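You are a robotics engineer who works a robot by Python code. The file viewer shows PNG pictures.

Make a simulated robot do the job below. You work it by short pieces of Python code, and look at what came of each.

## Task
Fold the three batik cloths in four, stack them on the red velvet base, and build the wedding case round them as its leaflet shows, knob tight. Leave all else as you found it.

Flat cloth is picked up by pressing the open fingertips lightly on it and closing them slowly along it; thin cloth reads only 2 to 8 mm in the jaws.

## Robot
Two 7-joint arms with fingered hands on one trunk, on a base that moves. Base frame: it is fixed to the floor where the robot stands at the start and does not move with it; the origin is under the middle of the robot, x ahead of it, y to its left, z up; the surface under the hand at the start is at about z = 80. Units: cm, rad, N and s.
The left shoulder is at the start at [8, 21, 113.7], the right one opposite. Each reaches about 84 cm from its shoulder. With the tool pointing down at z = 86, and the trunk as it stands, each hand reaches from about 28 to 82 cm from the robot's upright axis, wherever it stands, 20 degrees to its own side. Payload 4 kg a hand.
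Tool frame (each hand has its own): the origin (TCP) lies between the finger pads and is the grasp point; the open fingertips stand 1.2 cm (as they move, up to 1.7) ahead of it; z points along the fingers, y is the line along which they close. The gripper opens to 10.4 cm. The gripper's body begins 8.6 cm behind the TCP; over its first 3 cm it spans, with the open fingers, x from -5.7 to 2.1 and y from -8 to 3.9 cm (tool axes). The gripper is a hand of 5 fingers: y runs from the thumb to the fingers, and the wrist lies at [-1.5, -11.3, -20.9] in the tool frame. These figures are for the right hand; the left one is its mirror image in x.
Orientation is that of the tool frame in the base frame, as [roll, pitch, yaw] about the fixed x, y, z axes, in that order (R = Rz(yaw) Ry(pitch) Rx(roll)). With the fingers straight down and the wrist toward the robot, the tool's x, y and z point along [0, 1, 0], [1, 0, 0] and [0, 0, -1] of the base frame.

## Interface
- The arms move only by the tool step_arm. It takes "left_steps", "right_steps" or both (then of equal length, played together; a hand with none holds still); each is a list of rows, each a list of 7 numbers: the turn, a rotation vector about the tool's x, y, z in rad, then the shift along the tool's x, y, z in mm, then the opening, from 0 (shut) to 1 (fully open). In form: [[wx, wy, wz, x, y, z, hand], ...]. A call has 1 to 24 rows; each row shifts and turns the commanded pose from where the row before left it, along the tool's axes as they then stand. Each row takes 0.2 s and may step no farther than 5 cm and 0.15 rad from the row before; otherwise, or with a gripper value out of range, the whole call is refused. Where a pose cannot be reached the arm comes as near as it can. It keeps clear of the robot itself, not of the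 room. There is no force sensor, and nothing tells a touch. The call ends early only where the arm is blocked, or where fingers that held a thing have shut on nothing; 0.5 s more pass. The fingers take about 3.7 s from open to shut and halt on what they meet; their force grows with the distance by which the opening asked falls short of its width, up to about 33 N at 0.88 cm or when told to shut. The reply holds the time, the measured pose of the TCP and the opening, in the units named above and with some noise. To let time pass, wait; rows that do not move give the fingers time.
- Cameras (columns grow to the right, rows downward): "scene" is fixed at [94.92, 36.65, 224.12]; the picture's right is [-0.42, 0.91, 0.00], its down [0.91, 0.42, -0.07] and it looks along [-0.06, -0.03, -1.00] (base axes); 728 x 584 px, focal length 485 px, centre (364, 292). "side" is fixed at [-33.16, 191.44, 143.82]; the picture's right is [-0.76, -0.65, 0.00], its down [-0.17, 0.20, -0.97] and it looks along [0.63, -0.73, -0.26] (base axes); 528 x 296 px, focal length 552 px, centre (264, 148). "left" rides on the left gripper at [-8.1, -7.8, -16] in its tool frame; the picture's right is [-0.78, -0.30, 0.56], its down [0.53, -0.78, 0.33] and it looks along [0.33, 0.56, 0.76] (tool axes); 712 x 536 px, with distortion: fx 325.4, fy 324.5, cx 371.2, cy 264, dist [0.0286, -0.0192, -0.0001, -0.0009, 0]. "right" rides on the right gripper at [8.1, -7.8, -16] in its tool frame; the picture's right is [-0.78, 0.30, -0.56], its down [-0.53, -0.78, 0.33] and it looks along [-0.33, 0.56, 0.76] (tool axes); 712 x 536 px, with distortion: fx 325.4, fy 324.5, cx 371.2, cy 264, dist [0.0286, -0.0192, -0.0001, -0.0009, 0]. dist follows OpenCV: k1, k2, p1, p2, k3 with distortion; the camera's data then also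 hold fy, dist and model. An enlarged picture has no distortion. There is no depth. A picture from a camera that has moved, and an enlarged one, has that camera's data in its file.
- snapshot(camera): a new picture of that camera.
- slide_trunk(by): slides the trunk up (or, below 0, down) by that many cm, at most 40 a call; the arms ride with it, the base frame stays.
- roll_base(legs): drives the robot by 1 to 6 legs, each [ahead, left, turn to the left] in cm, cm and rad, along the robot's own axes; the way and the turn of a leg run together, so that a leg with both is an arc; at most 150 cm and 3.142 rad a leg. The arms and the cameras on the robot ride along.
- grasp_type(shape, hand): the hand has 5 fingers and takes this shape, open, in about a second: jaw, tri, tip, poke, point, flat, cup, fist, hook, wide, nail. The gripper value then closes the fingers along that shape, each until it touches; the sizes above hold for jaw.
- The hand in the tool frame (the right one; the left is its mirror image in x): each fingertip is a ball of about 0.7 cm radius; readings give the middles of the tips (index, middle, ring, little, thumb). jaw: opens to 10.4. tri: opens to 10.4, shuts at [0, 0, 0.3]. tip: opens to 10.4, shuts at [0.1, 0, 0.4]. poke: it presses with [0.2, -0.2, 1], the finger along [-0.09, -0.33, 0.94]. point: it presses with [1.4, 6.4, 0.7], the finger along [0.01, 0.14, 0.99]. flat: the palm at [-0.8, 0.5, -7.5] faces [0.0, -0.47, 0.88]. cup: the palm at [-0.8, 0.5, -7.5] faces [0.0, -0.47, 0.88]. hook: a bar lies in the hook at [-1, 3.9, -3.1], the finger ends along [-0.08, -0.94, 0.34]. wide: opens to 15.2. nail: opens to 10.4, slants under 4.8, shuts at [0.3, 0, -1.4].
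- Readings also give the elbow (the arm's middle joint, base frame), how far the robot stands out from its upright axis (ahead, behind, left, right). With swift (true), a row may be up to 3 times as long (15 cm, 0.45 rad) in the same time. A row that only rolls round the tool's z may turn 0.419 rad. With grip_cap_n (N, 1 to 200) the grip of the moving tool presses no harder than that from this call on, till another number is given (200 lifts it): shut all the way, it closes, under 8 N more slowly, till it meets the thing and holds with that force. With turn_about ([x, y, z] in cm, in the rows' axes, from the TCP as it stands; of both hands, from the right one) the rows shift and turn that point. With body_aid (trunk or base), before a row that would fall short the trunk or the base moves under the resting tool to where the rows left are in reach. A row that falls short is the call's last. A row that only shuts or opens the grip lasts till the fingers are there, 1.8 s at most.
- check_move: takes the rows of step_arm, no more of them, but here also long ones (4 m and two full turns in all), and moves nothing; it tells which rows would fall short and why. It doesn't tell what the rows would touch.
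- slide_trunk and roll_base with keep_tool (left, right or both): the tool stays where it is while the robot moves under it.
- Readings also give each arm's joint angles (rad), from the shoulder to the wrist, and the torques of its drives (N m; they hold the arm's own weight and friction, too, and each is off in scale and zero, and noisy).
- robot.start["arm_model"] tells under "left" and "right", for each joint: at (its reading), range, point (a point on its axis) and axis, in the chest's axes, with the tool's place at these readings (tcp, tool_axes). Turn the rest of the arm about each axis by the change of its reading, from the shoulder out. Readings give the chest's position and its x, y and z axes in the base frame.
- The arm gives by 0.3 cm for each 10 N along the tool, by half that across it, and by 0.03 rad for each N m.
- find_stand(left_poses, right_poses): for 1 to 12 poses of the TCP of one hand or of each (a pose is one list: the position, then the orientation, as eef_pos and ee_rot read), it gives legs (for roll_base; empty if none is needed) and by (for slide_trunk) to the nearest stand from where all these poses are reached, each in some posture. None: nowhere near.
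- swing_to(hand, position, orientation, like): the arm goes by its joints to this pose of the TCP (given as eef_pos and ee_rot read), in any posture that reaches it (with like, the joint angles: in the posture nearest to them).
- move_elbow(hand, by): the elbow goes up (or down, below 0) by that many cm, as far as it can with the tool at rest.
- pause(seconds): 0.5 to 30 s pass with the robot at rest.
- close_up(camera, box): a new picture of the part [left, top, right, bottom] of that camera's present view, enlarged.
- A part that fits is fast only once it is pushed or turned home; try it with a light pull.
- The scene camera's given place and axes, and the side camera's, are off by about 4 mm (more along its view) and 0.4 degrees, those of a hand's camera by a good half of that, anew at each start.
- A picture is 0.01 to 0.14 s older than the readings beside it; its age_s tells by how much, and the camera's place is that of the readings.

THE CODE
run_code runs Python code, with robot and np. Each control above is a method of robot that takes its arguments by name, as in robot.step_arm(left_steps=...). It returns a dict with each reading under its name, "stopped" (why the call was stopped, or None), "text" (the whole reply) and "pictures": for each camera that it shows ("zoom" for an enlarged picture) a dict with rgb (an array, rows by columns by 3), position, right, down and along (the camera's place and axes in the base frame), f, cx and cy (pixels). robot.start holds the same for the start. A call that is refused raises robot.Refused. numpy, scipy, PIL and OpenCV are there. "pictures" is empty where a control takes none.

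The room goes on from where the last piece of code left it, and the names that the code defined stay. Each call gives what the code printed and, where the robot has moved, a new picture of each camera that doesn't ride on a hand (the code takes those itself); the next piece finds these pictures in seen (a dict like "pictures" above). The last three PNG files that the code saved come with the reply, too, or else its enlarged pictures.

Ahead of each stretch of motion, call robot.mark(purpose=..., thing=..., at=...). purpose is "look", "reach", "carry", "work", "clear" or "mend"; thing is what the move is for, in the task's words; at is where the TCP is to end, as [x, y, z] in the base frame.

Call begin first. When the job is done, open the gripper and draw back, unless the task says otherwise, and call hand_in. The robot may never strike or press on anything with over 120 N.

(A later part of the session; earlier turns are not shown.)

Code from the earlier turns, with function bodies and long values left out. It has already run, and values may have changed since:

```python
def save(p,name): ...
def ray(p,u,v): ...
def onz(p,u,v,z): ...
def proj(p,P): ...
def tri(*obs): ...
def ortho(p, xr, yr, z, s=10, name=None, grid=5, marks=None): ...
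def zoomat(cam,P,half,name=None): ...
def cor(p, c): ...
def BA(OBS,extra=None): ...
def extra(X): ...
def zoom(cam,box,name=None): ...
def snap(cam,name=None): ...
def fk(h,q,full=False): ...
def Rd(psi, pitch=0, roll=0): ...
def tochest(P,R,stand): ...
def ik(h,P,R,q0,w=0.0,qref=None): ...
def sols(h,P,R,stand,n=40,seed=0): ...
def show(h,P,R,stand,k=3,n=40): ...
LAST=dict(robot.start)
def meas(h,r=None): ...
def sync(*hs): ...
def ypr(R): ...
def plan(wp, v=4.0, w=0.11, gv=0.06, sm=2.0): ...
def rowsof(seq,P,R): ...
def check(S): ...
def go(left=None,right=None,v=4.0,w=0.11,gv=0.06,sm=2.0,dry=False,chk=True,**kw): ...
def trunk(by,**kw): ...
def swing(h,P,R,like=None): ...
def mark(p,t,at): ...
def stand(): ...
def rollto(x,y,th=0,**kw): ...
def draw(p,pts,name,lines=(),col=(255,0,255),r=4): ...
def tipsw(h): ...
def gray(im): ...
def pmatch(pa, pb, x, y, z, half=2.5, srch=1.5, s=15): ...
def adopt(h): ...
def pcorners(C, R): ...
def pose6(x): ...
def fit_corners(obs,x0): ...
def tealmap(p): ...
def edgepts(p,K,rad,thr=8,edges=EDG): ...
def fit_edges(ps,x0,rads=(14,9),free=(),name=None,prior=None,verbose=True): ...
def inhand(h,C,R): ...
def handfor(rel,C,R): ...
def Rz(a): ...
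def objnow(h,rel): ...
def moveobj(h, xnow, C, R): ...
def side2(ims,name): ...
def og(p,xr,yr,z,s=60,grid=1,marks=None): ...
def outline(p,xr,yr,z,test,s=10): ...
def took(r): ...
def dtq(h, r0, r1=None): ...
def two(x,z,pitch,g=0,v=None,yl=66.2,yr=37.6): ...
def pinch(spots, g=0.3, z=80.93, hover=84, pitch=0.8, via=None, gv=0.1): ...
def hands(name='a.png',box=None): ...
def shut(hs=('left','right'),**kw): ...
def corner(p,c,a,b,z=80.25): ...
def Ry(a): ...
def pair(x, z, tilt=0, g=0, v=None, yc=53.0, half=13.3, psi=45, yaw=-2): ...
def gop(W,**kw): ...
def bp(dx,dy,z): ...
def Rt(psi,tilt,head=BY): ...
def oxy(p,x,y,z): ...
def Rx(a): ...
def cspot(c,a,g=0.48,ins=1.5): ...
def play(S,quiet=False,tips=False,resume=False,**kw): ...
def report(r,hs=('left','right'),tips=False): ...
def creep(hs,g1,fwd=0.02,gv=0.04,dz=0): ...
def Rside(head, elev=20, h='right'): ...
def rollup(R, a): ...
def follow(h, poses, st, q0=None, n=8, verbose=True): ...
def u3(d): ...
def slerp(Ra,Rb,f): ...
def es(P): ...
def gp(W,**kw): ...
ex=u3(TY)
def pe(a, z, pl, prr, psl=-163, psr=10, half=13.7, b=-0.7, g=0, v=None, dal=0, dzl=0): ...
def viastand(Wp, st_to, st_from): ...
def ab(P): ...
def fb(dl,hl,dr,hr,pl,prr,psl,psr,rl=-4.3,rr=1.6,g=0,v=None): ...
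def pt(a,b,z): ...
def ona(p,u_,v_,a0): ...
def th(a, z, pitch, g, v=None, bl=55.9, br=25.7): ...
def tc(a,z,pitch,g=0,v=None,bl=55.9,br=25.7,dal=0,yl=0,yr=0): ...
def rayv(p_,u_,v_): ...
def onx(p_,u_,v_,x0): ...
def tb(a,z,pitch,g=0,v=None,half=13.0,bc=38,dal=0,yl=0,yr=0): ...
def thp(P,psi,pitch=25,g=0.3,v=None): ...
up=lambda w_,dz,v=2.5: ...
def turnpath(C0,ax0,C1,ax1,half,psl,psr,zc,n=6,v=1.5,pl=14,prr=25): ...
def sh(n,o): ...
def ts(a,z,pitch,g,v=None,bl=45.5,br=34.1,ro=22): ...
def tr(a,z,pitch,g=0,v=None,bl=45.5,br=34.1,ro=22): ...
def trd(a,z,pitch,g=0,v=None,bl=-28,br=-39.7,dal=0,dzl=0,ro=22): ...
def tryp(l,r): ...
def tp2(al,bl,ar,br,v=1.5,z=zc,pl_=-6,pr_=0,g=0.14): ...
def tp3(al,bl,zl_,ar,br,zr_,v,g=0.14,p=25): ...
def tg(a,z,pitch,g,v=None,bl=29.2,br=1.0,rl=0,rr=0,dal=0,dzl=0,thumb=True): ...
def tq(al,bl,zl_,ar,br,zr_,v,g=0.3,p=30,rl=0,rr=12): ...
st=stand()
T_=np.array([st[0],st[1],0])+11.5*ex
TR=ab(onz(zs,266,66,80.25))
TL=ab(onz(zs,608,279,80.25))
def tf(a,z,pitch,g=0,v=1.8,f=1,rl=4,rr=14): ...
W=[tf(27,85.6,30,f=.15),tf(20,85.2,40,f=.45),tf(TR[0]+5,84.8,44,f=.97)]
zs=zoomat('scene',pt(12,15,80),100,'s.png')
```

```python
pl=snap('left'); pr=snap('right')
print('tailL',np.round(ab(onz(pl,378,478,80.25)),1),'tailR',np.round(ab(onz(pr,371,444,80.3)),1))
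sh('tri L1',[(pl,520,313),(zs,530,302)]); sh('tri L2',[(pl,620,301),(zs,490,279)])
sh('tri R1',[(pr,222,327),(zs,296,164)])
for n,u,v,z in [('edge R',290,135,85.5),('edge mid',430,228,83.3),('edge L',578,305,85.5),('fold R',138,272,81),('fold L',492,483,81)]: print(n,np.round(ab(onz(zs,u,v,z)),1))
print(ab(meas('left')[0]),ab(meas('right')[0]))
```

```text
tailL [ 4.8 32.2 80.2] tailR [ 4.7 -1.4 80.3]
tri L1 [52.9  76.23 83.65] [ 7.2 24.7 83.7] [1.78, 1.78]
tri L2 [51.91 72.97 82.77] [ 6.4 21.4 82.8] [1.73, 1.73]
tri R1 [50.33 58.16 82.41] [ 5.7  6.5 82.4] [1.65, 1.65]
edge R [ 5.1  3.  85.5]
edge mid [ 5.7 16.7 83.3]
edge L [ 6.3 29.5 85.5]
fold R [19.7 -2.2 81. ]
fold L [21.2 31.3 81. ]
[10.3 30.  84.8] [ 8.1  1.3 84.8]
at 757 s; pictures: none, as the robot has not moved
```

```python
kk=dict(rl=4,rr=14,thumb=False,dal=1.4)
gp([tg(7.5,82.3,46,0,0.8,bl=30.1,br=1.1,**kk)],sm=1)
mark('clear','green batik cloth',pt(0,15,85))
gp([tg(7.8,82.9,46,.17,0.5,bl=30.1,br=1.1,**kk)],sm=0,gv=0.05)
zs0=zoomat('scene',pt(12,15,80),100,'s0.png')
gp([tg(4.5,82.8,46,.2,0.9,bl=32.4,br=-1.2,**kk),tg(2,84.5,44,.25,1.5,bl=34.2,br=-3,**kk)],sm=1)
hands('a.png'); zs=zoomat('scene',pt(12,15,80),100,'s.png')
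```

```text
l t759 [54.97 81.52 82.34] ypr [ -3.5  -45.98  -3.88] err [0.06 0.   0.04] w 0.0 q [-0.8 -0.3  0.6  1.6  0.9  0.1 -0.7]
r t759 [51.73 52.68 82.3 ] ypr [ -3.18 -45.68  14.1 ] err [-0.05  0.03  0.  ] w 0.0 q [-0.  -0.2 -0.2  1.6  0.1  0.1  0.1]
l t760 [55.18 81.52 82.9 ] ypr [ -3.45 -45.91  -4.04] err [-0.03  0.02  0.  ] w 1.8 q [-0.7 -0.3  0.6  1.6  0.9  0.1 -0.7]
r t760 [52.06 52.65 82.94] ypr [ -3.18 -45.68  14.1 ] err [-0.02  0.02  0.04] w 1.76 q [-0.  -0.2 -0.2  1.6  0.1  0.1  0.1]
l t762 [49.64 85.95 84.51] ypr [ -3.3  -44.02  -4.22] err [-0.03  0.01  0.01] w 2.52 q [-0.7 -0.5  0.6  1.8  0.9  0.1 -0.6]
r t762 [45.99 48.87 84.55] ypr [ -3.68 -44.12  14.2 ] err [-0.06 -0.02  0.05] w 2.44 q [-0.3 -0.4  0.1  1.8  0.   0.1  0.2]
at 762 s; pictures: scene, side, s0.png, a.png, s.png
```

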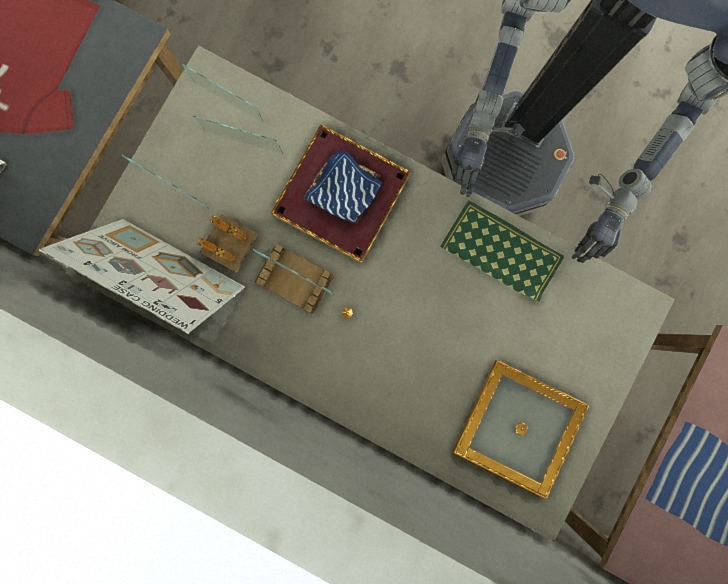

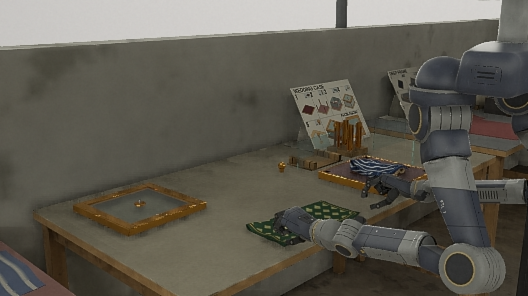

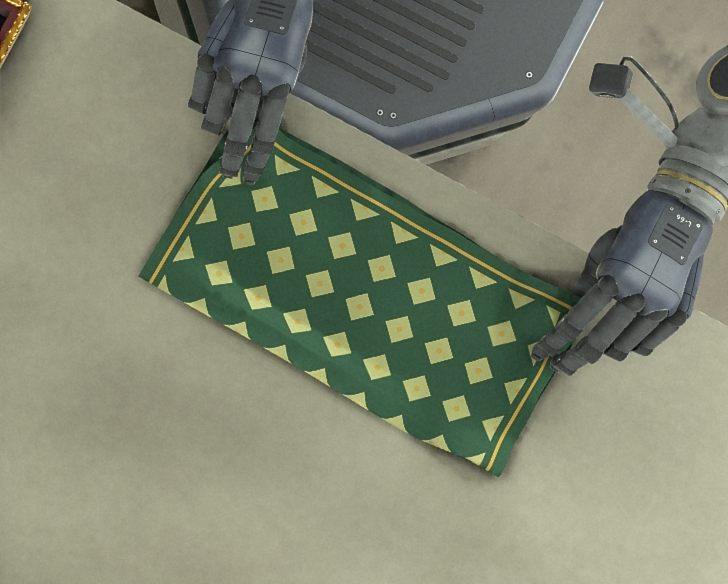

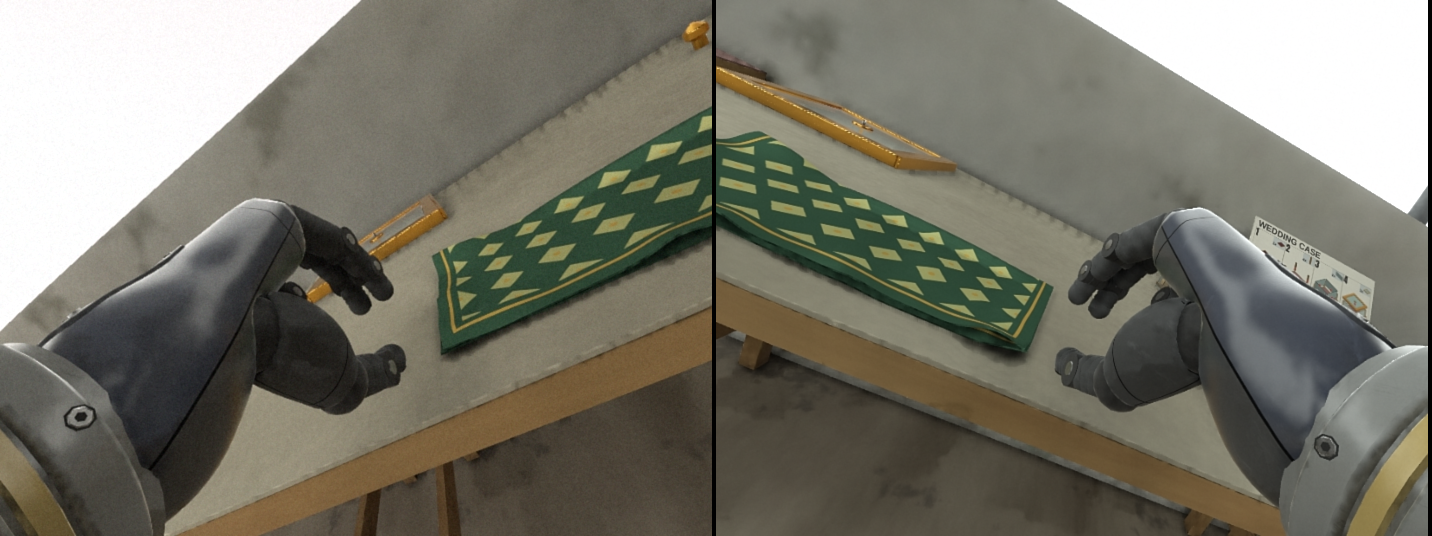

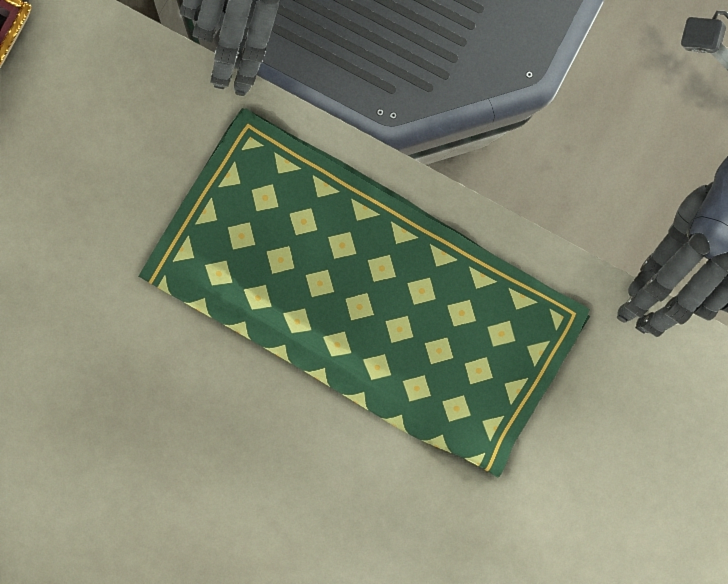

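```python
Q=np.array([onz(zs,u,v,z) for u,v,z in [(243,108,80.5),(588,308,80.5),(499,477,81),(139,276,81)]]); print(np.round([ab(q) for q in Q],1))
C0=Q.mean(0); C0[2]=0; d_=(Q[1]-Q[0]+Q[2]-Q[3]); ax0=np.degrees(np.arctan2(d_[1],d_[0])); print(ab(C0),ax0,ab(np.array([*stand()[:2],0])))
C1=pt(18,11.5,0); C2=pt(11.6,11.5,0); zc=80.9
def tw(C,ax,psl,psr,z,v,g=0.3,pl=22,prr=25):
    u_=u3(ax); w_=u3(ax-90)
    return (thp(C+10*u_-3.5*w_+[0,0,z],psl,pl,g,v),thp(C-9.5*u_+3.5*w_+[0,0,z],psr,prr,g,v))
Wa=[tw(C0,ax0,-12,5,85,3),tw(C0,ax0,-12,5,zc,0.9)]
Wb=[]
for k in range(1,7):
    f=k/6; Wb.append(tw(C0+(C1-C0)*min(1,f*1.8),ax0+(-3.42-ax0)*f,-12-40*f,5+7*f,zc,1.5))
Wb.append(tw(C2,-3.42,-52,12,zc,1.1))
tryp([w_[0] for w_ in Wa+Wb],[w_[1] for w_ in Wa+Wb])
for i,h in enumerate(['left','right']): follow(h,[w_[i][:2] for w_ in Wa+Wb],stand(),n=10)
for w_ in Wa+Wb:
    cl=w_[0][0]+w_[0][1]@[-8.1,-7.8,-16]; cr=w_[1][0]+w_[1][1]@[8.1,-7.8,-16]; print(np.round(np.linalg.norm(cl-cr),1),np.round(w_[1][1].T@(cl-w_[1][0]),1),np.round(w_[0][1].T@(cr-w_[0][0]),1))
```

```text
[[ 3.3 -1.  80.5]
 [ 4.5 31.8 80.5]
 [20.5 31.6 81. ]
 [19.9 -2.  81. ]]
[12.1 15.1  0. ] 85.02883779160919 [-43.6  10.1   0. ]
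34 True every row is in reach
l [56.5 76.2 86.1] err 0.00 margin 0.80 (j4) [-0.1  0.1  0.   1.8  0.1 -0.8 -0.1]
l [56.5 76.2 82. ] err 0.00 margin 0.90 (j4) [-0.1  0.   0.   1.7  0.1 -0.7 -0.1]
l [60.9 75.1 82. ] err 0.00 margin 1.07 (j4) [-0.1  0.2  0.   1.5  0.3 -0.7 -0.4]
l [65.2 73.4 82. ] err 0.00 margin 1.25 (j4) [-0.   0.4  0.   1.3  0.5 -0.7 -0.6]
l [69.3 70.9 82. ] err 0.00 margin 0.99 (j4) [-0.   0.6 -0.   1.   0.6 -0.7 -0.8]
l [71.9 68.7 82. ] err 0.00 margin 0.75 (j4) [-0.   0.7 -0.   0.8  0.8 -0.7 -1. ]
l [73.4 66.4 82. ] err 0.00 margin 0.51 (j4) [-0.   0.9 -0.   0.5  1.  -0.7 -1.2]
l [74.3 63.7 82. ] err 0.00 margin 0.19 (j4) [-0.1  1.   0.   0.2  1.1 -0.8 -1.4]
l [67.9 64.1 82. ] err 0.00 margin 0.79 (j4) [-0.   0.7 -0.1  0.8  0.9 -0.9 -1.1]
r [61.8 56.8 86.2] err 0.00 margin 1.09 (j4) [-0.2  0.3 -0.2  1.5 -0.3 -0.7  0.4]
r [61.8 56.8 82.1] err 0.00 margin 1.20 (j4) [-0.2  0.3 -0.2  1.4 -0.3 -0.6  0.4]
r [60.9 55.3 82.1] err 0.00 margin 1.15 (j4) [-0.1  0.2 -0.2  1.4 -0.2 -0.6  0.3]
r [60.  54.4 82.1] err 0.00 margin 1.11 (j4) [-0.1  0.2 -0.2  1.5 -0.1 -0.6  0.2]
r [59.3 54.2 82.1] err 0.00 margin 1.08 (j4) [-0.1  0.2 -0.2  1.5 -0.1 -0.6  0.2]
r [57.8 55.4 82.1] err 0.00 margin 1.03 (j4) [-0.1  0.1 -0.2  1.5 -0.1 -0.6  0.2]
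r [56.2 57.5 82.1] err 0.00 margin 1.00 (j4) [-0.1  0.1 -0.3  1.6 -0.2 -0.6  0.2]
r [55.1 59.9 82.1] err 0.00 margin 0.99 (j4) [-0.2  0.1 -0.3  1.6 -0.3 -0.6  0.3]
r [48.7 60.3 82.1] err 0.00 margin 0.81 (j4) [-0.2 -0.1 -0.3  1.8 -0.4 -0.6  0.4]
9.2 [ 16.  -11.8 -18.5] [-14.2  -1.7 -12.9]
9.2 [ 16.  -11.8 -18.5] [-14.2  -1.7 -12.9]
9.9 [ 18.   -7.1 -16.3] [-17.3  -4.6 -14.1]
11.9 [ 18.4  -2.2 -14.1] [-20.   -7.4 -15.2]
14.3 [ 17.5   2.3 -12. ] [-22.3 -10.  -16.2]
16.7 [ 15.2   6.1 -10.2] [-24.1 -12.4 -17.2]
18.8 [12.   9.1 -8.8] [-25.5 -14.5 -18.1]
20.4 [ 8.1 10.9 -8. ] [-26.4 -16.3 -18.8]
20.4 [ 8.1 10.9 -8. ] [-26.4 -16.3 -18.8]
at 762 s; pictures: scene, side
```

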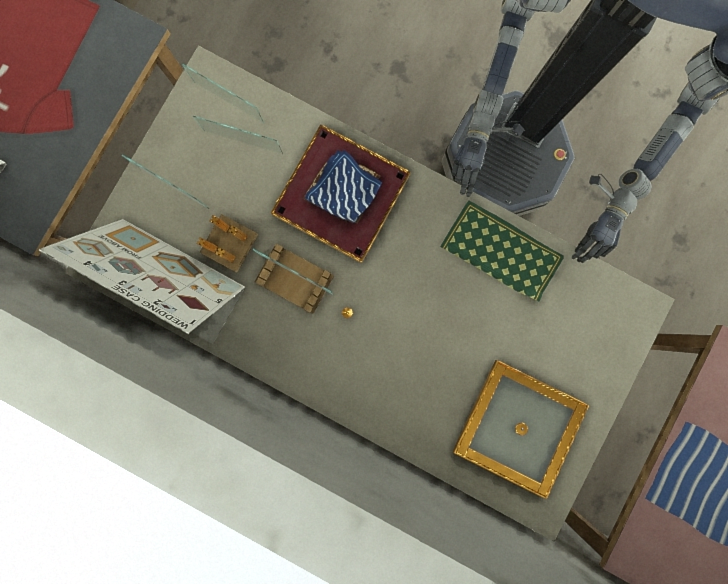

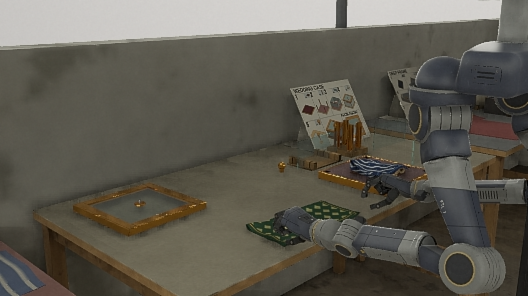

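```python
Wb=[]
for k,(aa,bb) in enumerate([(14,14.2),(15.8,13.3),(17,12.5),(17,12),(16.3,11.7),(15,11.5)],1):
    f=k/6; Wb.append(tw(pt(aa,bb,0),ax0+(-3.42-ax0)*f,-12-36*f,5+7*f,zc,1.5))
Wb.append(tw(C2,-3.42,-48,12,zc,1.1))
assert tryp([w_[0] for w_ in Wa+Wb],[w_[1] for w_ in Wa+Wb])
mark('reach','green batik cloth',C0+[0,0,81]); gp(Wa,sm=1,tips=True)
mark('work','green batik cloth',C2+[0,0,81]); gp(Wb,sm=1,tips=True)
hands('a.png'); zs=zoomat('scene',pt(12,12,80),100,'s.png'); zd=zoomat('side',pt(8,12,80),80,'d.png')
```

```text
31 True every row is in reach
l t765 [56.44 76.21 82.18] ypr [-12.01 -22.32   0.12] err [-0.08  0.    0.17] w 2.8 q [-0.1  0.   0.1  1.7  0.1 -0.7 -0.1]
   tips [-0.9, 2.31, 0.36] [0.91, 2.26, 0.37] [0.09, -2.19, 0.34]
r t765 [61.73 56.7  82.29] ypr [  4.77 -25.13   0.13] err [-0.05 -0.06  0.17] w 2.96 q [-0.2  0.3 -0.2  1.4 -0.3 -0.6  0.4]
   tips [0.86, 2.19, 0.4] [-0.89, 2.34, 0.39] [0.05, -2.25, 0.27]
l t770 [68.08 64.2  82.18] ypr [-47.77 -22.09   0.  ] err [0.05 0.01 0.17] w 2.92 q [-0.1  0.6 -0.1  0.9  0.9 -0.8 -1. ]
   tips [-0.9, 2.31, 0.36] [0.91, 2.26, 0.37] [0.0, -2.27, 0.26]
r t770 [48.8  60.16 82.37] ypr [ 11.81 -25.42  -0.  ] err [ 0.09 -0.11  0.25] w 3.08 q [-0.2 -0.1 -0.3  1.8 -0.4 -0.6  0.4]
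   tips [0.86, 2.19, 0.4] [-0.89, 2.34, 0.39] [0.1, -2.3, 0.33]
at 770 s; pictures: scene, side, a.png, s.png, d.png
```

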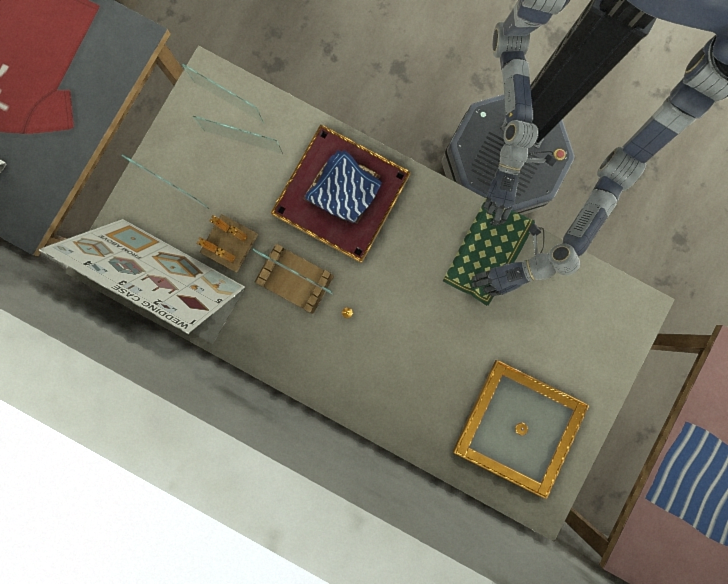

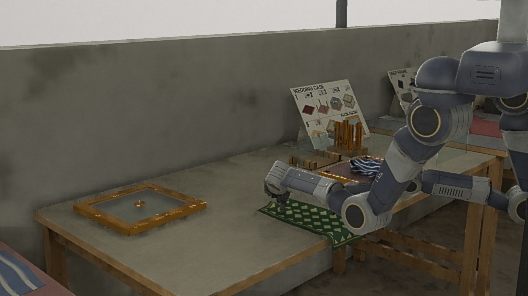

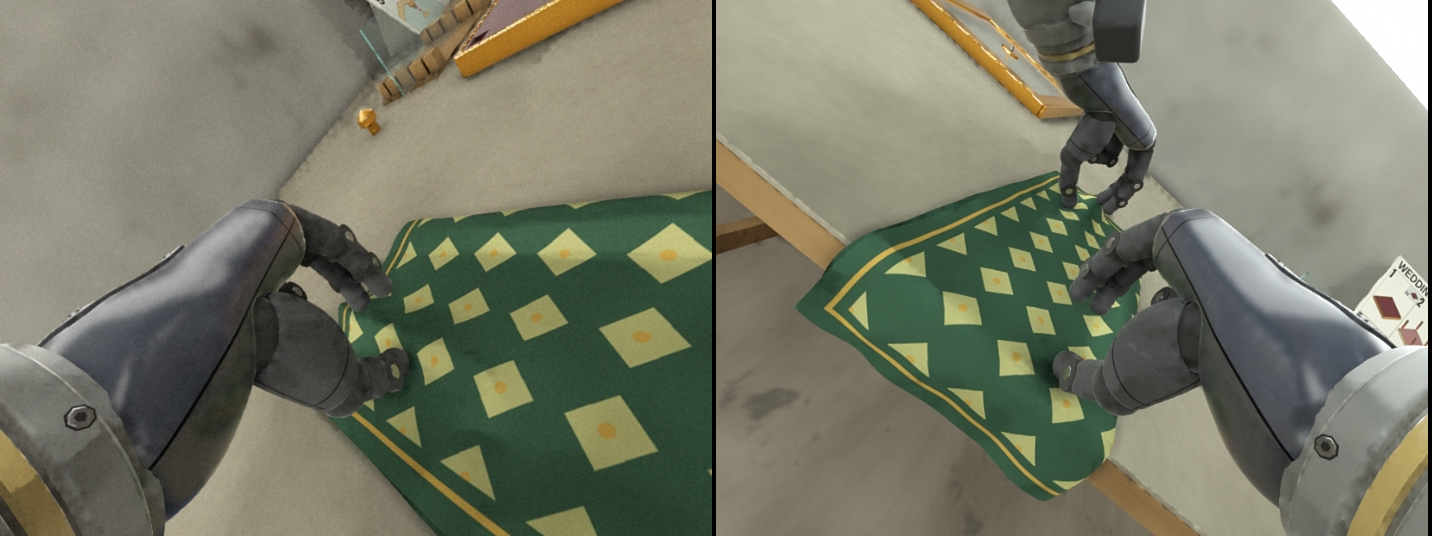

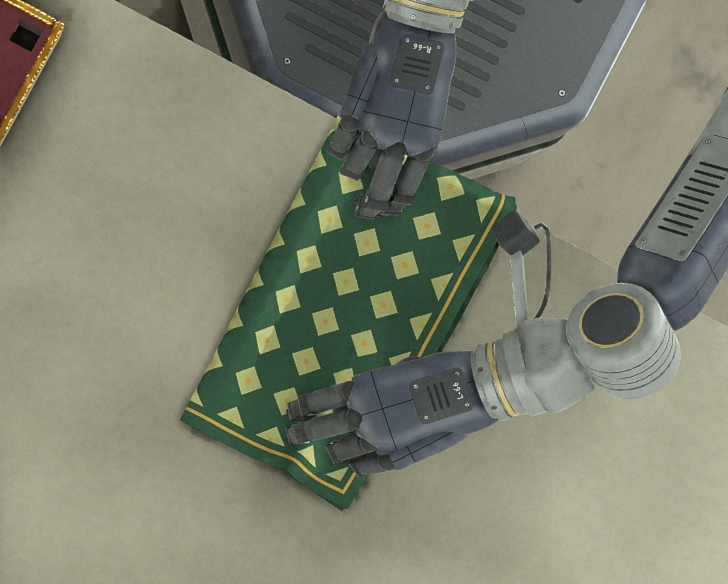

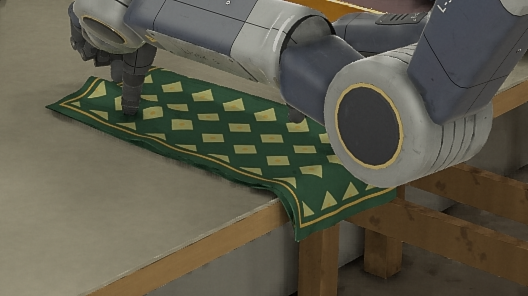

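```python
pr=snap('right'); sh('open corner',[(pr,80,306),(zd,298,243)]); print(np.round(ab(ona(pr,327,502,-1.5)),1))
k1=dict(bl=18.5,br=4.5)
W=[up(Wb[-1],3.5,1.2),ts(5,88,42,.5,3,**k1)]
assert tryp([w_[0] for w_ in W],[w_[1] for w_ in W])
for i,h in enumerate(['left','right']): follow(h,[w_[i][:2] for w_ in W],stand(),n=10)
mark('reach','green batik cloth',pt(-2.5,11.5,80))
gp(W,sm=1)
T_=pt(-61,11.5,0); rollto(T_[0],T_[1],stand()[2]); trunk(-10)
hands('a.png'); print(ab(meas('left')[0]),ab(meas('right')[0]))
```

```text
open corner [43.64 71.83 76.59] [-1.8 19.8 76.6] [0.16, 0.16]
[-1.5  3.9 76.1]
12 True every row is in reach
l [68.  64.2 85.5] err 0.00 margin 0.95 (j4) [-0.1  0.7 -0.1  1.   0.8 -0.9 -0.9]
l [52.6 70.1 90.4] err 0.00 margin 0.71 (j4) [-0.1 -0.2 -0.   1.9  0.6 -0.3 -0.3]
r [48.7 60.3 85.6] err 0.00 margin 0.71 (j4) [-0.2 -0.1 -0.3  1.9 -0.3 -0.7  0.4]
r [51.8 56.  90.4] err 0.00 margin 0.72 (j4) [-0.2 -0.2 -0.   1.8  0.2 -0.2  0.1]
l t774 [52.59 70.12 90.42] ypr [ -3.4  -42.27 -22.01] err [-0.03 -0.02  0.01] w 5.08 q [-0.1 -0.2 -0.   1.9  0.6 -0.3 -0.3]
r t774 [51.7  55.98 90.46] ypr [ -3.77 -41.8   22.08] err [-0.07  0.03  0.05] w 5.04 q [-0.2 -0.2 -0.1  1.9  0.1 -0.3  0.2]
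base [-15.61  67.11  -3.28 121.06] None
chest [-15.33, 67.12, 111.08] None
[-9.8 19.9 80.4] [-9.9  5.8 80.5]
at 777 s; pictures: scene, side, a.png
```

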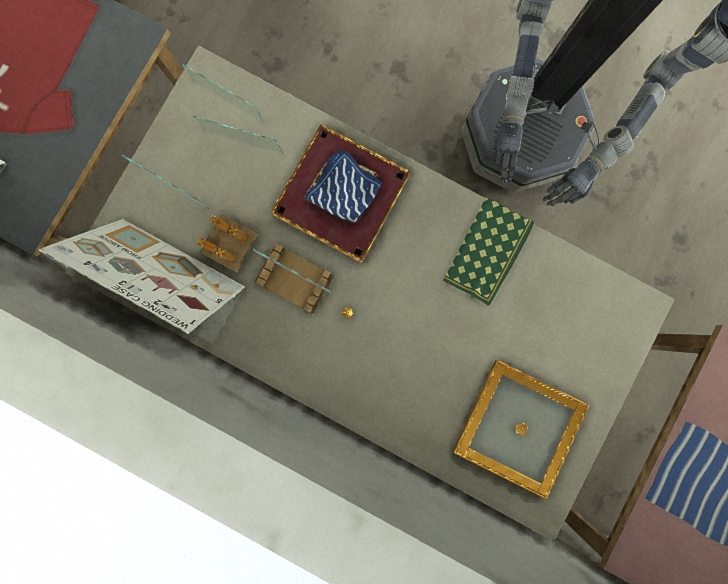

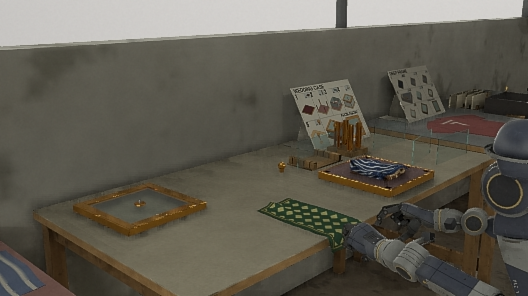

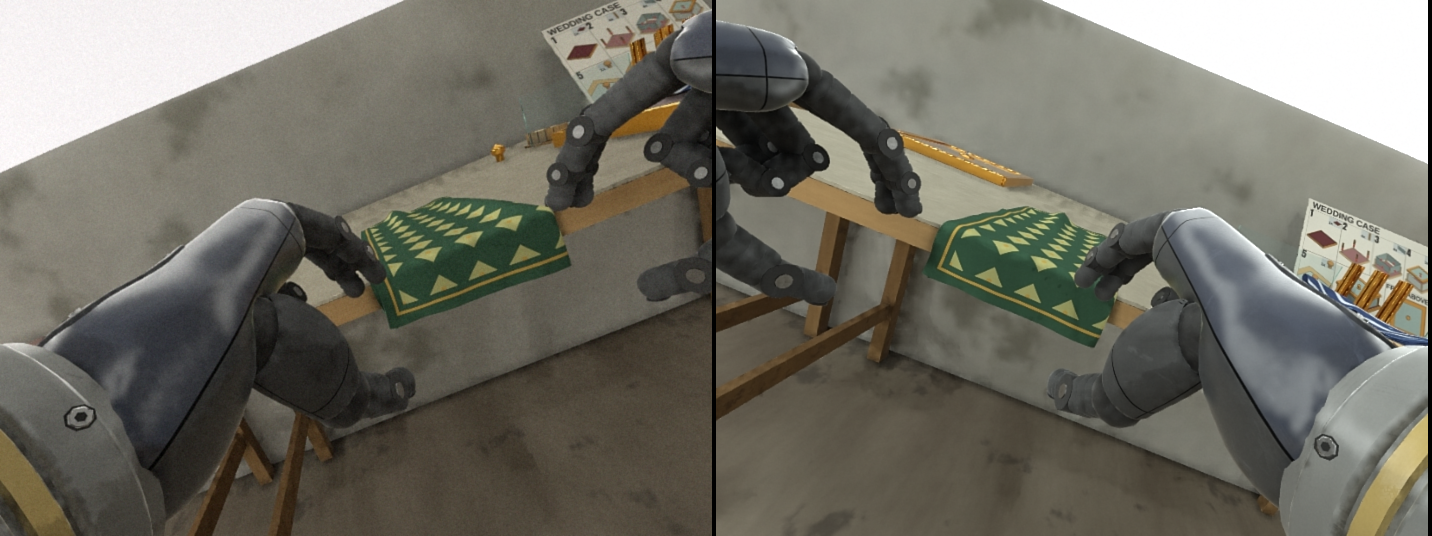

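```python
zl=zoom('left',[360,180,590,353],'l.png'); zr=zoom('right',[190,190,420,363],'r.png'); zs=zoomat('scene',pt(12,12,80),70,'s.png')
```

```text
at 777 s; pictures: l.png, r.png, s.png
```

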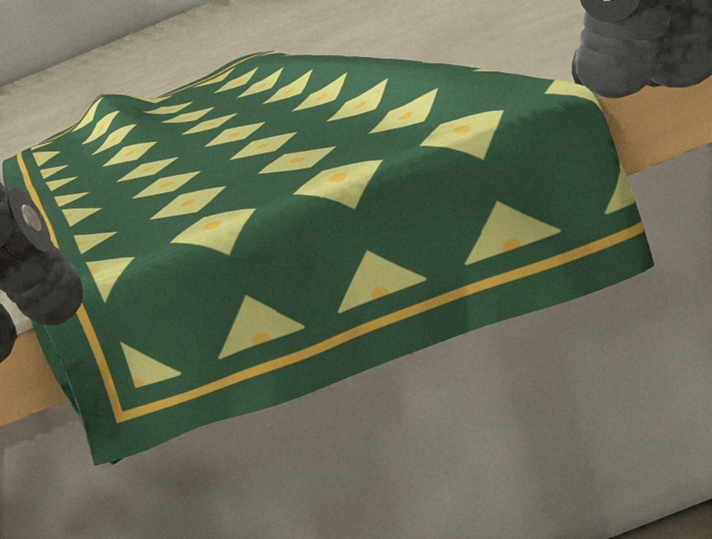

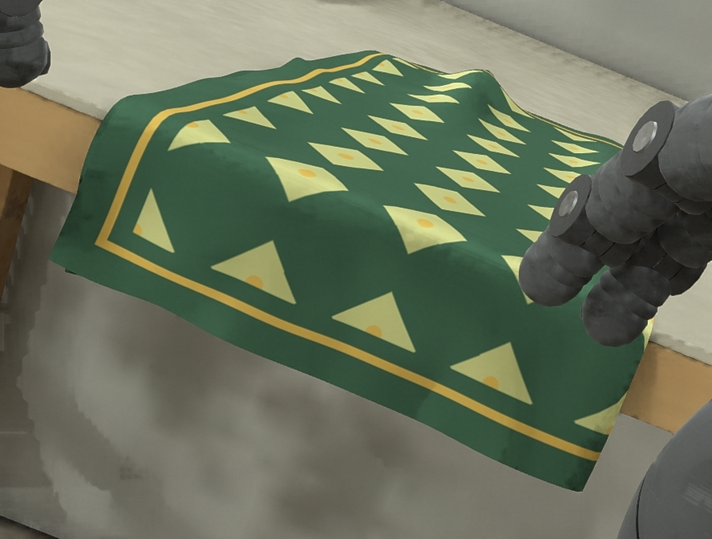

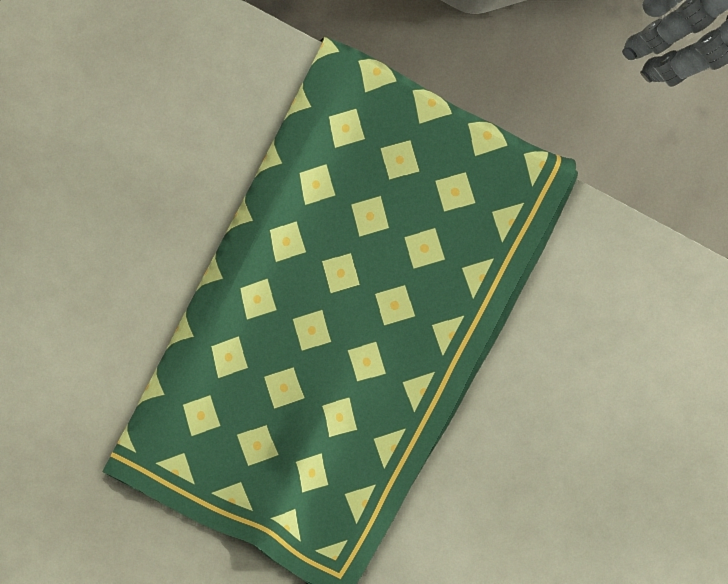

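```python
sh('open corner',[(zl,94,464),(zr,50,260)]); sh('inner',[(zl,114,464),(zr,66,271)]); sh('fold corner',[(zl,653,266),(zr,583,491)]); sh('mid',[(zl,380,293),(zr,374,331)])
k1=dict(bl=17.5,br=5.9)
W1=[ts(-8,74.2,70,.62,3,**k1),ts(-5,73.5,88,.72,2,**k1)]
W2=[ts(1.7,73.6,88,.72,2,**k1),ts(1.6,75.0,88,.70,.6,**k1),ts(0,75.9,88,.64,.8,**k1),ts(-1.3,76.8,86,.54,.8,**k1),ts(-2,78,84,.42,.8,**k1)]
tryp([w_[0] for w_ in W1+W2],[w_[1] for w_ in W1+W2])
for i,h in enumerate(['left','right']): follow(h,[w_[i][:2] for w_ in W1+W2],stand(),n=20)
```

```text
open corner [44.62 71.76 75.51] [-0.8 19.7 75.5] [0.02, 0.02]
inner [44.56 71.23 75.34] [-0.8 19.2 75.3] [0.06, 0.06]
fold corner [43.59 55.07 74.88] [-0.8  3.  74.9] [0.04, 0.04]
mid [44.55 62.4  76.93] [-0.3 10.4 76.9] [0.02, 0.02]
21 True every row is in reach
l [38.4 70.  78. ] err 0.00 margin 0.06 (j1) [-1.8 -0.3  1.1  1.3  0.7  0.7 -0.2]
l [40.2 69.9 78. ] err 0.00 margin 0.74 (j6) [-1.1  0.3  1.3  0.9 -0.7  1.3  0.4]
l [46.9 69.5 78.1] err 0.00 margin 0.54 (j4) [-0.6  0.5  1.1  0.6 -1.   1.3  0.4]
l [46.8 69.5 79.4] err 0.00 margin 0.64 (j4) [-0.7  0.5  1.2  0.7 -1.   1.3  0.4]
l [45.2 69.6 80. ] err 0.00 margin 0.75 (j6) [-0.8  0.4  1.2  0.8 -0.9  1.3  0.4]
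l [44.  69.7 80.3] err 0.00 margin 0.84 (j6) [-0.9  0.4  1.2  0.9 -0.8  1.2  0.5]
l [43.3 69.7 80.9] err 0.00 margin 0.82 (j1) [-1.   0.3  1.3  1.  -0.8  1.1  0.5]
r [37.7 58.2 78. ] err 0.00 margin 1.06 (j2) [-0.8 -0.1  0.5  1.3 -0.   0.6  0.2]
r [39.5 58.1 78. ] err 0.00 margin 0.82 (j6) [-0.6  0.2  0.6  0.9 -0.3  1.2  0.2]
r [46.2 57.7 78.1] err 0.00 margin 0.55 (j4) [-0.4  0.4  0.6  0.6 -0.5  1.3  0.3]
r [46.1 57.7 79.4] err 0.00 margin 0.64 (j4) [-0.4  0.4  0.6  0.7 -0.5  1.2  0.3]
r [44.5 57.8 80. ] err 0.00 margin 0.76 (j4) [-0.5  0.3  0.6  0.8 -0.5  1.2  0.3]
r [43.3 57.9 80.3] err 0.00 margin 0.88 (j4) [-0.6  0.2  0.6  0.9 -0.4  1.1  0.3]
r [42.6 57.9 80.9] err 0.00 margin 0.98 (j4) [-0.6  0.2  0.6  1.  -0.4  1.   0.3]
at 777 s; pictures: scene, side
```

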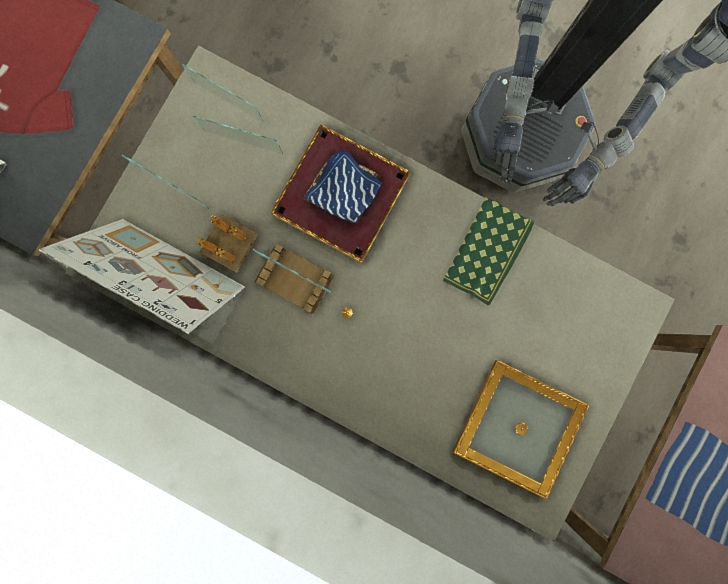

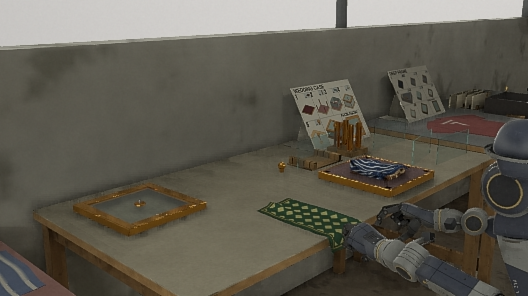

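```python
k1=dict(bl=17.0,br=5.3,rl=19,rr=22)
W1=[tg(-8,74.2,70,.62,3,**{**k1,'rl':17}),tg(-5,73.4,88,.72,2,**k1)]
W2=[tg(1.7,73.5,88,.74,2,**k1),tg(1.6,74.9,88,.72,.6,**k1),tg(0,75.8,88,.66,.8,**k1),tg(-1.3,76.8,86,.55,.8,**k1),tg(-2,78,84,.42,.8,**k1)]
assert tryp([w_[0] for w_ in W1+W2],[w_[1] for w_ in W1+W2])
gp(W1+W2,sm=0.5,tips=True)
hands('a.png'); zd=zoomat('side',pt(2,12,79),50,'d.png')
```

```text
22 True every row is in reach
l t782 [43.34 69.2  80.85] ypr [ -2.21 -84.01 -20.17] err [ 0.05  0.02 -0.07] w 4.36 q [-1.1  0.3  1.1  1.  -0.5  1.   0.3]
   tips [-0.88, 2.87, 0.4] [0.96, 2.87, 0.35] [0.04, -2.89, 0.34]
r t782 [42.65 57.28 80.84] ypr [ -3.69 -83.93  22.2 ] err [ 0.06 -0.02 -0.08] w 4.52 q [-0.7  0.2  0.7  1.  -0.4  1.   0.4]
   tips [0.85, 3.01, 0.49] [-0.91, 2.78, 0.34] [0.05, -2.86, 0.33]
at 782 s; pictures: scene, side, a.png, d.png
```

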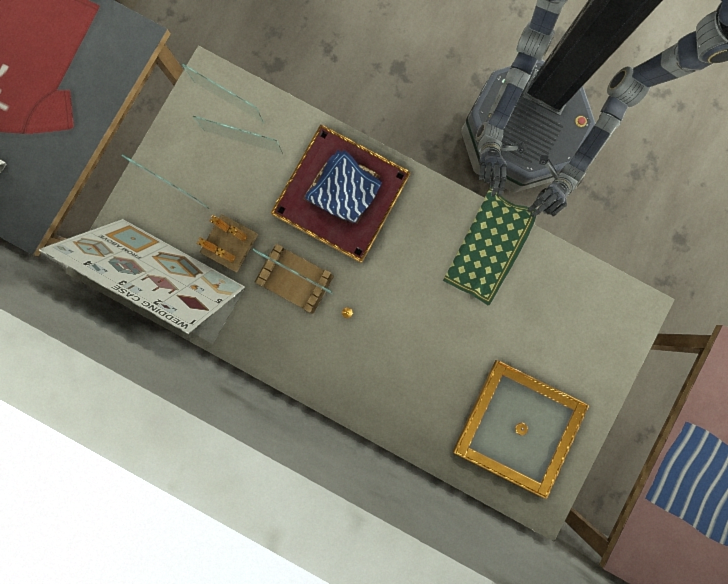

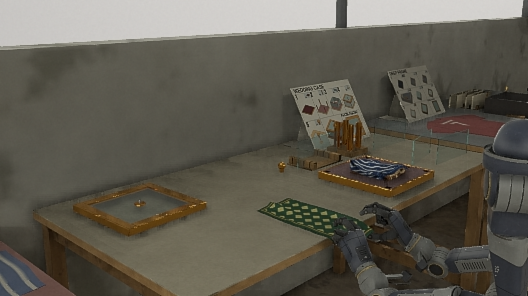

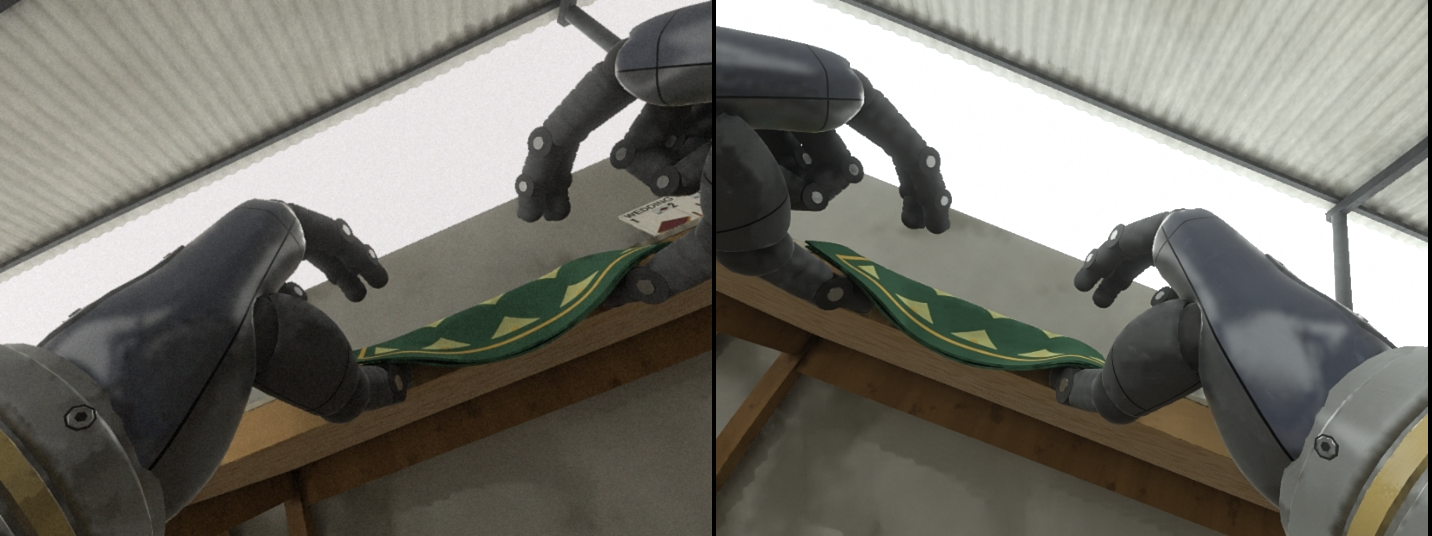

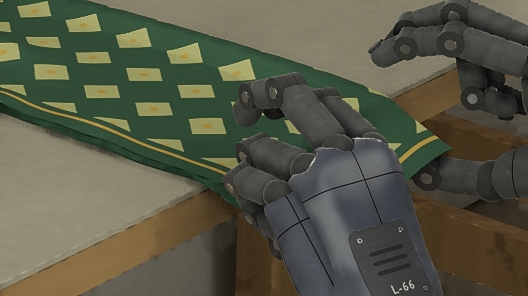

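```python
gp([tg(-2.3,79.6,80,0,.5,**k1)],sm=0,tips=True)
shut(grip_cap_n=10)
hands('a.png'); zs=zoomat('scene',pt(3,11,80),60,'s.png')
k2=dict(bl=17.2,br=5.1,rl=19,rr=22,thumb=False)
W=[tg(0,84.5,64,0,2,**k2),tg(3,90,50,0,2.5,**k2),tg(4,100,38,0,3,**k2),tg(-3,110,26,0,3,**k2)]
tryp([w_[0] for w_ in W],[w_[1] for w_ in W])
for i,h in enumerate(['left','right']): follow(h,[w_[i][:2] for w_ in W],stand(),n=20)
```

```text
l t784 [42.88 69.22 80.26] ypr [ -3.26 -80.3  -19.04] err [ 0.06  0.01 -0.1 ] w 0.0 q [-1.2  0.2  1.2  1.1 -0.5  0.9  0.3]
   tips [-0.9, 0.61, 0.56] [0.85, 0.54, 0.42] [0.02, -1.0, 0.31]
r t784 [42.14 57.27 80.28] ypr [ -4.76 -80.09  23.25] err [ 0.03 -0.06 -0.07] w 0.0 q [-0.8  0.1  0.7  1.1 -0.4  0.9  0.4]
   tips [0.9, 0.61, 0.48] [-0.76, 0.44, 0.59] [0.01, -1.05, 0.49]
l t785 [42.87 69.21 80.28] ypr [ -3.37 -80.3  -19.04] err [ 0.05  0.   -0.08] w 0.0 q [-1.2  0.2  1.2  1.1 -0.5  0.9  0.3]
   tips [-0.88, 0.3, 0.49] [0.82, 0.42, 0.51] [-0.09, -1.0, 0.36]
r t785 [42.13 57.27 80.27] ypr [ -4.46 -80.11  22.94] err [ 0.02 -0.06 -0.08] w 0.0 q [-0.8  0.1  0.7  1.1 -0.4  0.9  0.4]
   tips [0.9, 0.32, 0.39] [-0.87, 0.37, 0.55] [0.01, -1.05, 0.49]
15 True every row is in reach
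l [45.3 69.2 84.5] err 0.00 margin 0.82 (j1) [-1.   0.2  0.9  1.5 -0.7  0.3  0.7]
l [48.3 69.  90. ] err 0.00 margin 0.17 (j5) [-0.9  0.4  0.9  1.6 -2.7  0.4  2.6]
l [ 49.2  68.9 100. ] err 5.34 margin 0.00 (j5) [-0.6  0.7  0.5  1.7 -2.9  1.   3. ]
l [ 42.3  69.3 110. ] err 7.13 margin 0.00 (j5) [-0.4  1.   0.2  1.9 -2.9  1.7  3. ]
r [44.5 57.1 84.5] err 0.00 margin 1.11 (j4) [-0.7  0.1  0.6  1.5 -0.8  0.3  0.9]
r [47.5 56.9 90. ] err 0.00 margin 0.29 (j5) [-0.6  0.3  0.5  1.6 -2.6  0.4  2.7]
r [ 48.5  56.9 100. ] err 2.93 margin 0.00 (j5) [-0.5  0.7  0.5  1.7 -2.9  1.   3. ]
r [ 41.5  57.3 110. ] err 6.04 margin 0.00 (j5) [-0.4  1.   0.3  1.9 -2.9  1.7  3. ]
at 785 s; pictures: scene, side, a.png, s.png
```

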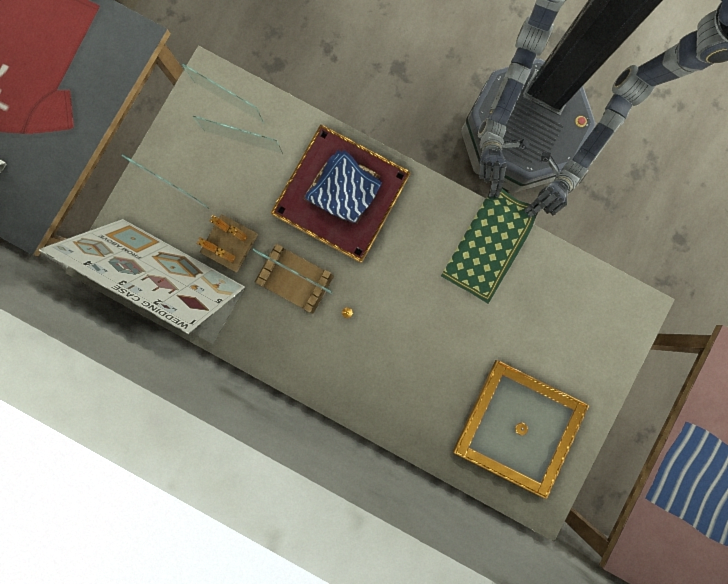

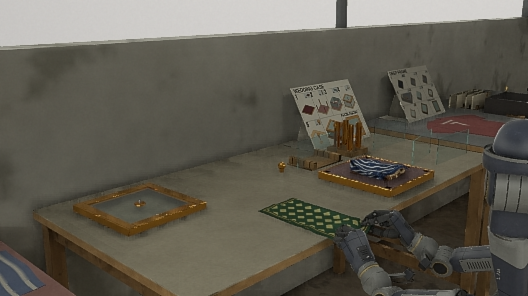

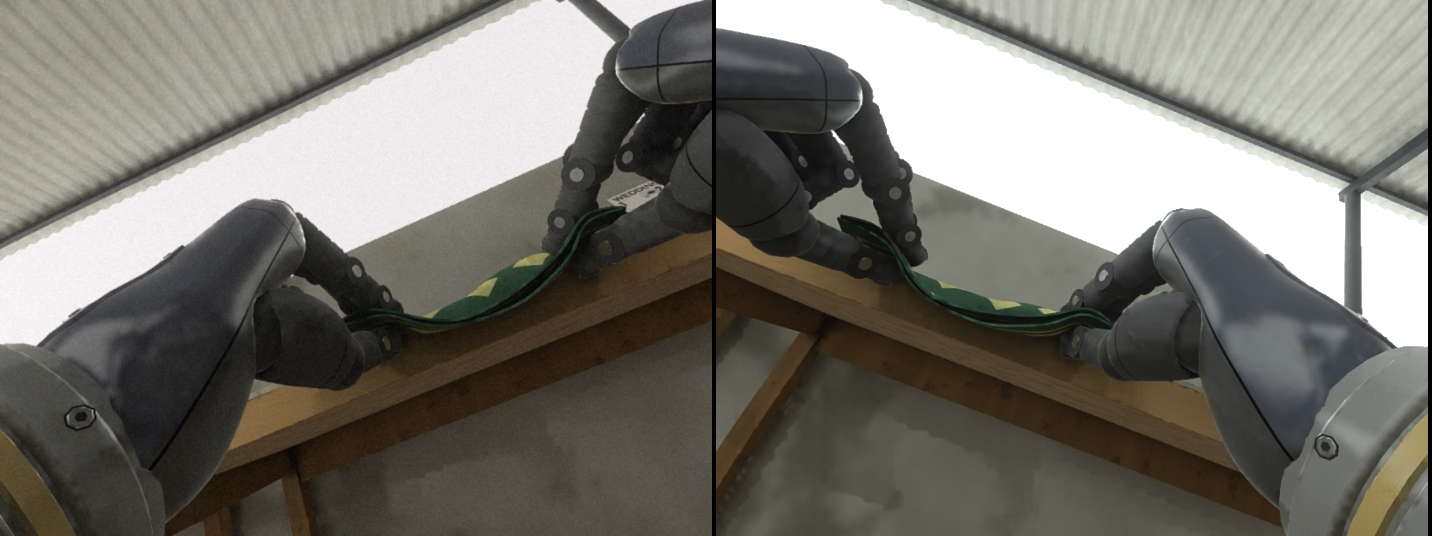

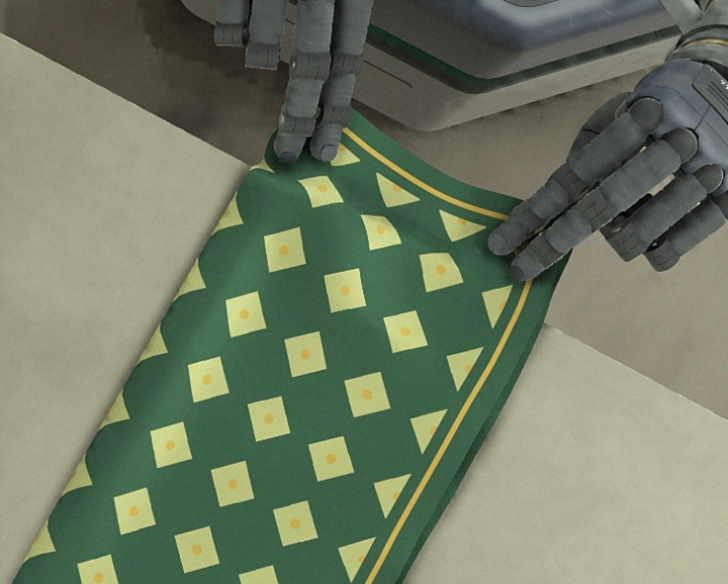

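```python
mark('carry','green batik cloth',pt(9,-35.3,121))
gp(W,tips=True); trunk(12)
print(LAST['left_elbow'],LAST['right_elbow'])
zs0=zoomat('scene',pt(20,-35,88),70,'s0.png'); zd0=zoomat('side',pt(20,-35,88),50,'d0.png'); hands('a.png')
```

```text
l t792 [ 42.34  69.35 109.9 ] ypr [ -3.42 -26.12 -19.09] err [ 0.08  0.   -0.1 ] w 0.0 q [ 0.1  1.1 -0.4  1.8  0.3 -1.6  0.6]
   tips [-0.88, 0.3, 0.49] [0.89, 0.62, 0.48] [-0.09, -1.0, 0.36]
r t792 [ 41.57  57.24 109.94] ypr [ -3.33 -26.02  21.98] err [ 0.03 -0.03 -0.06] w 0.0 q [ 0.3  1.1 -0.6  1.8  0.5 -1.5  0.8]
   tips [0.88, 0.27, 0.51] [-0.95, 0.33, 0.62] [-0.02, -0.93, 0.47]
chest [-15.07, 67.08, 122.98] None
[19.0, 89.9, 106.8] [15.2, 33.8, 109.0]
at 796 s; pictures: scene, side, s0.png, d0.png, a.png
```

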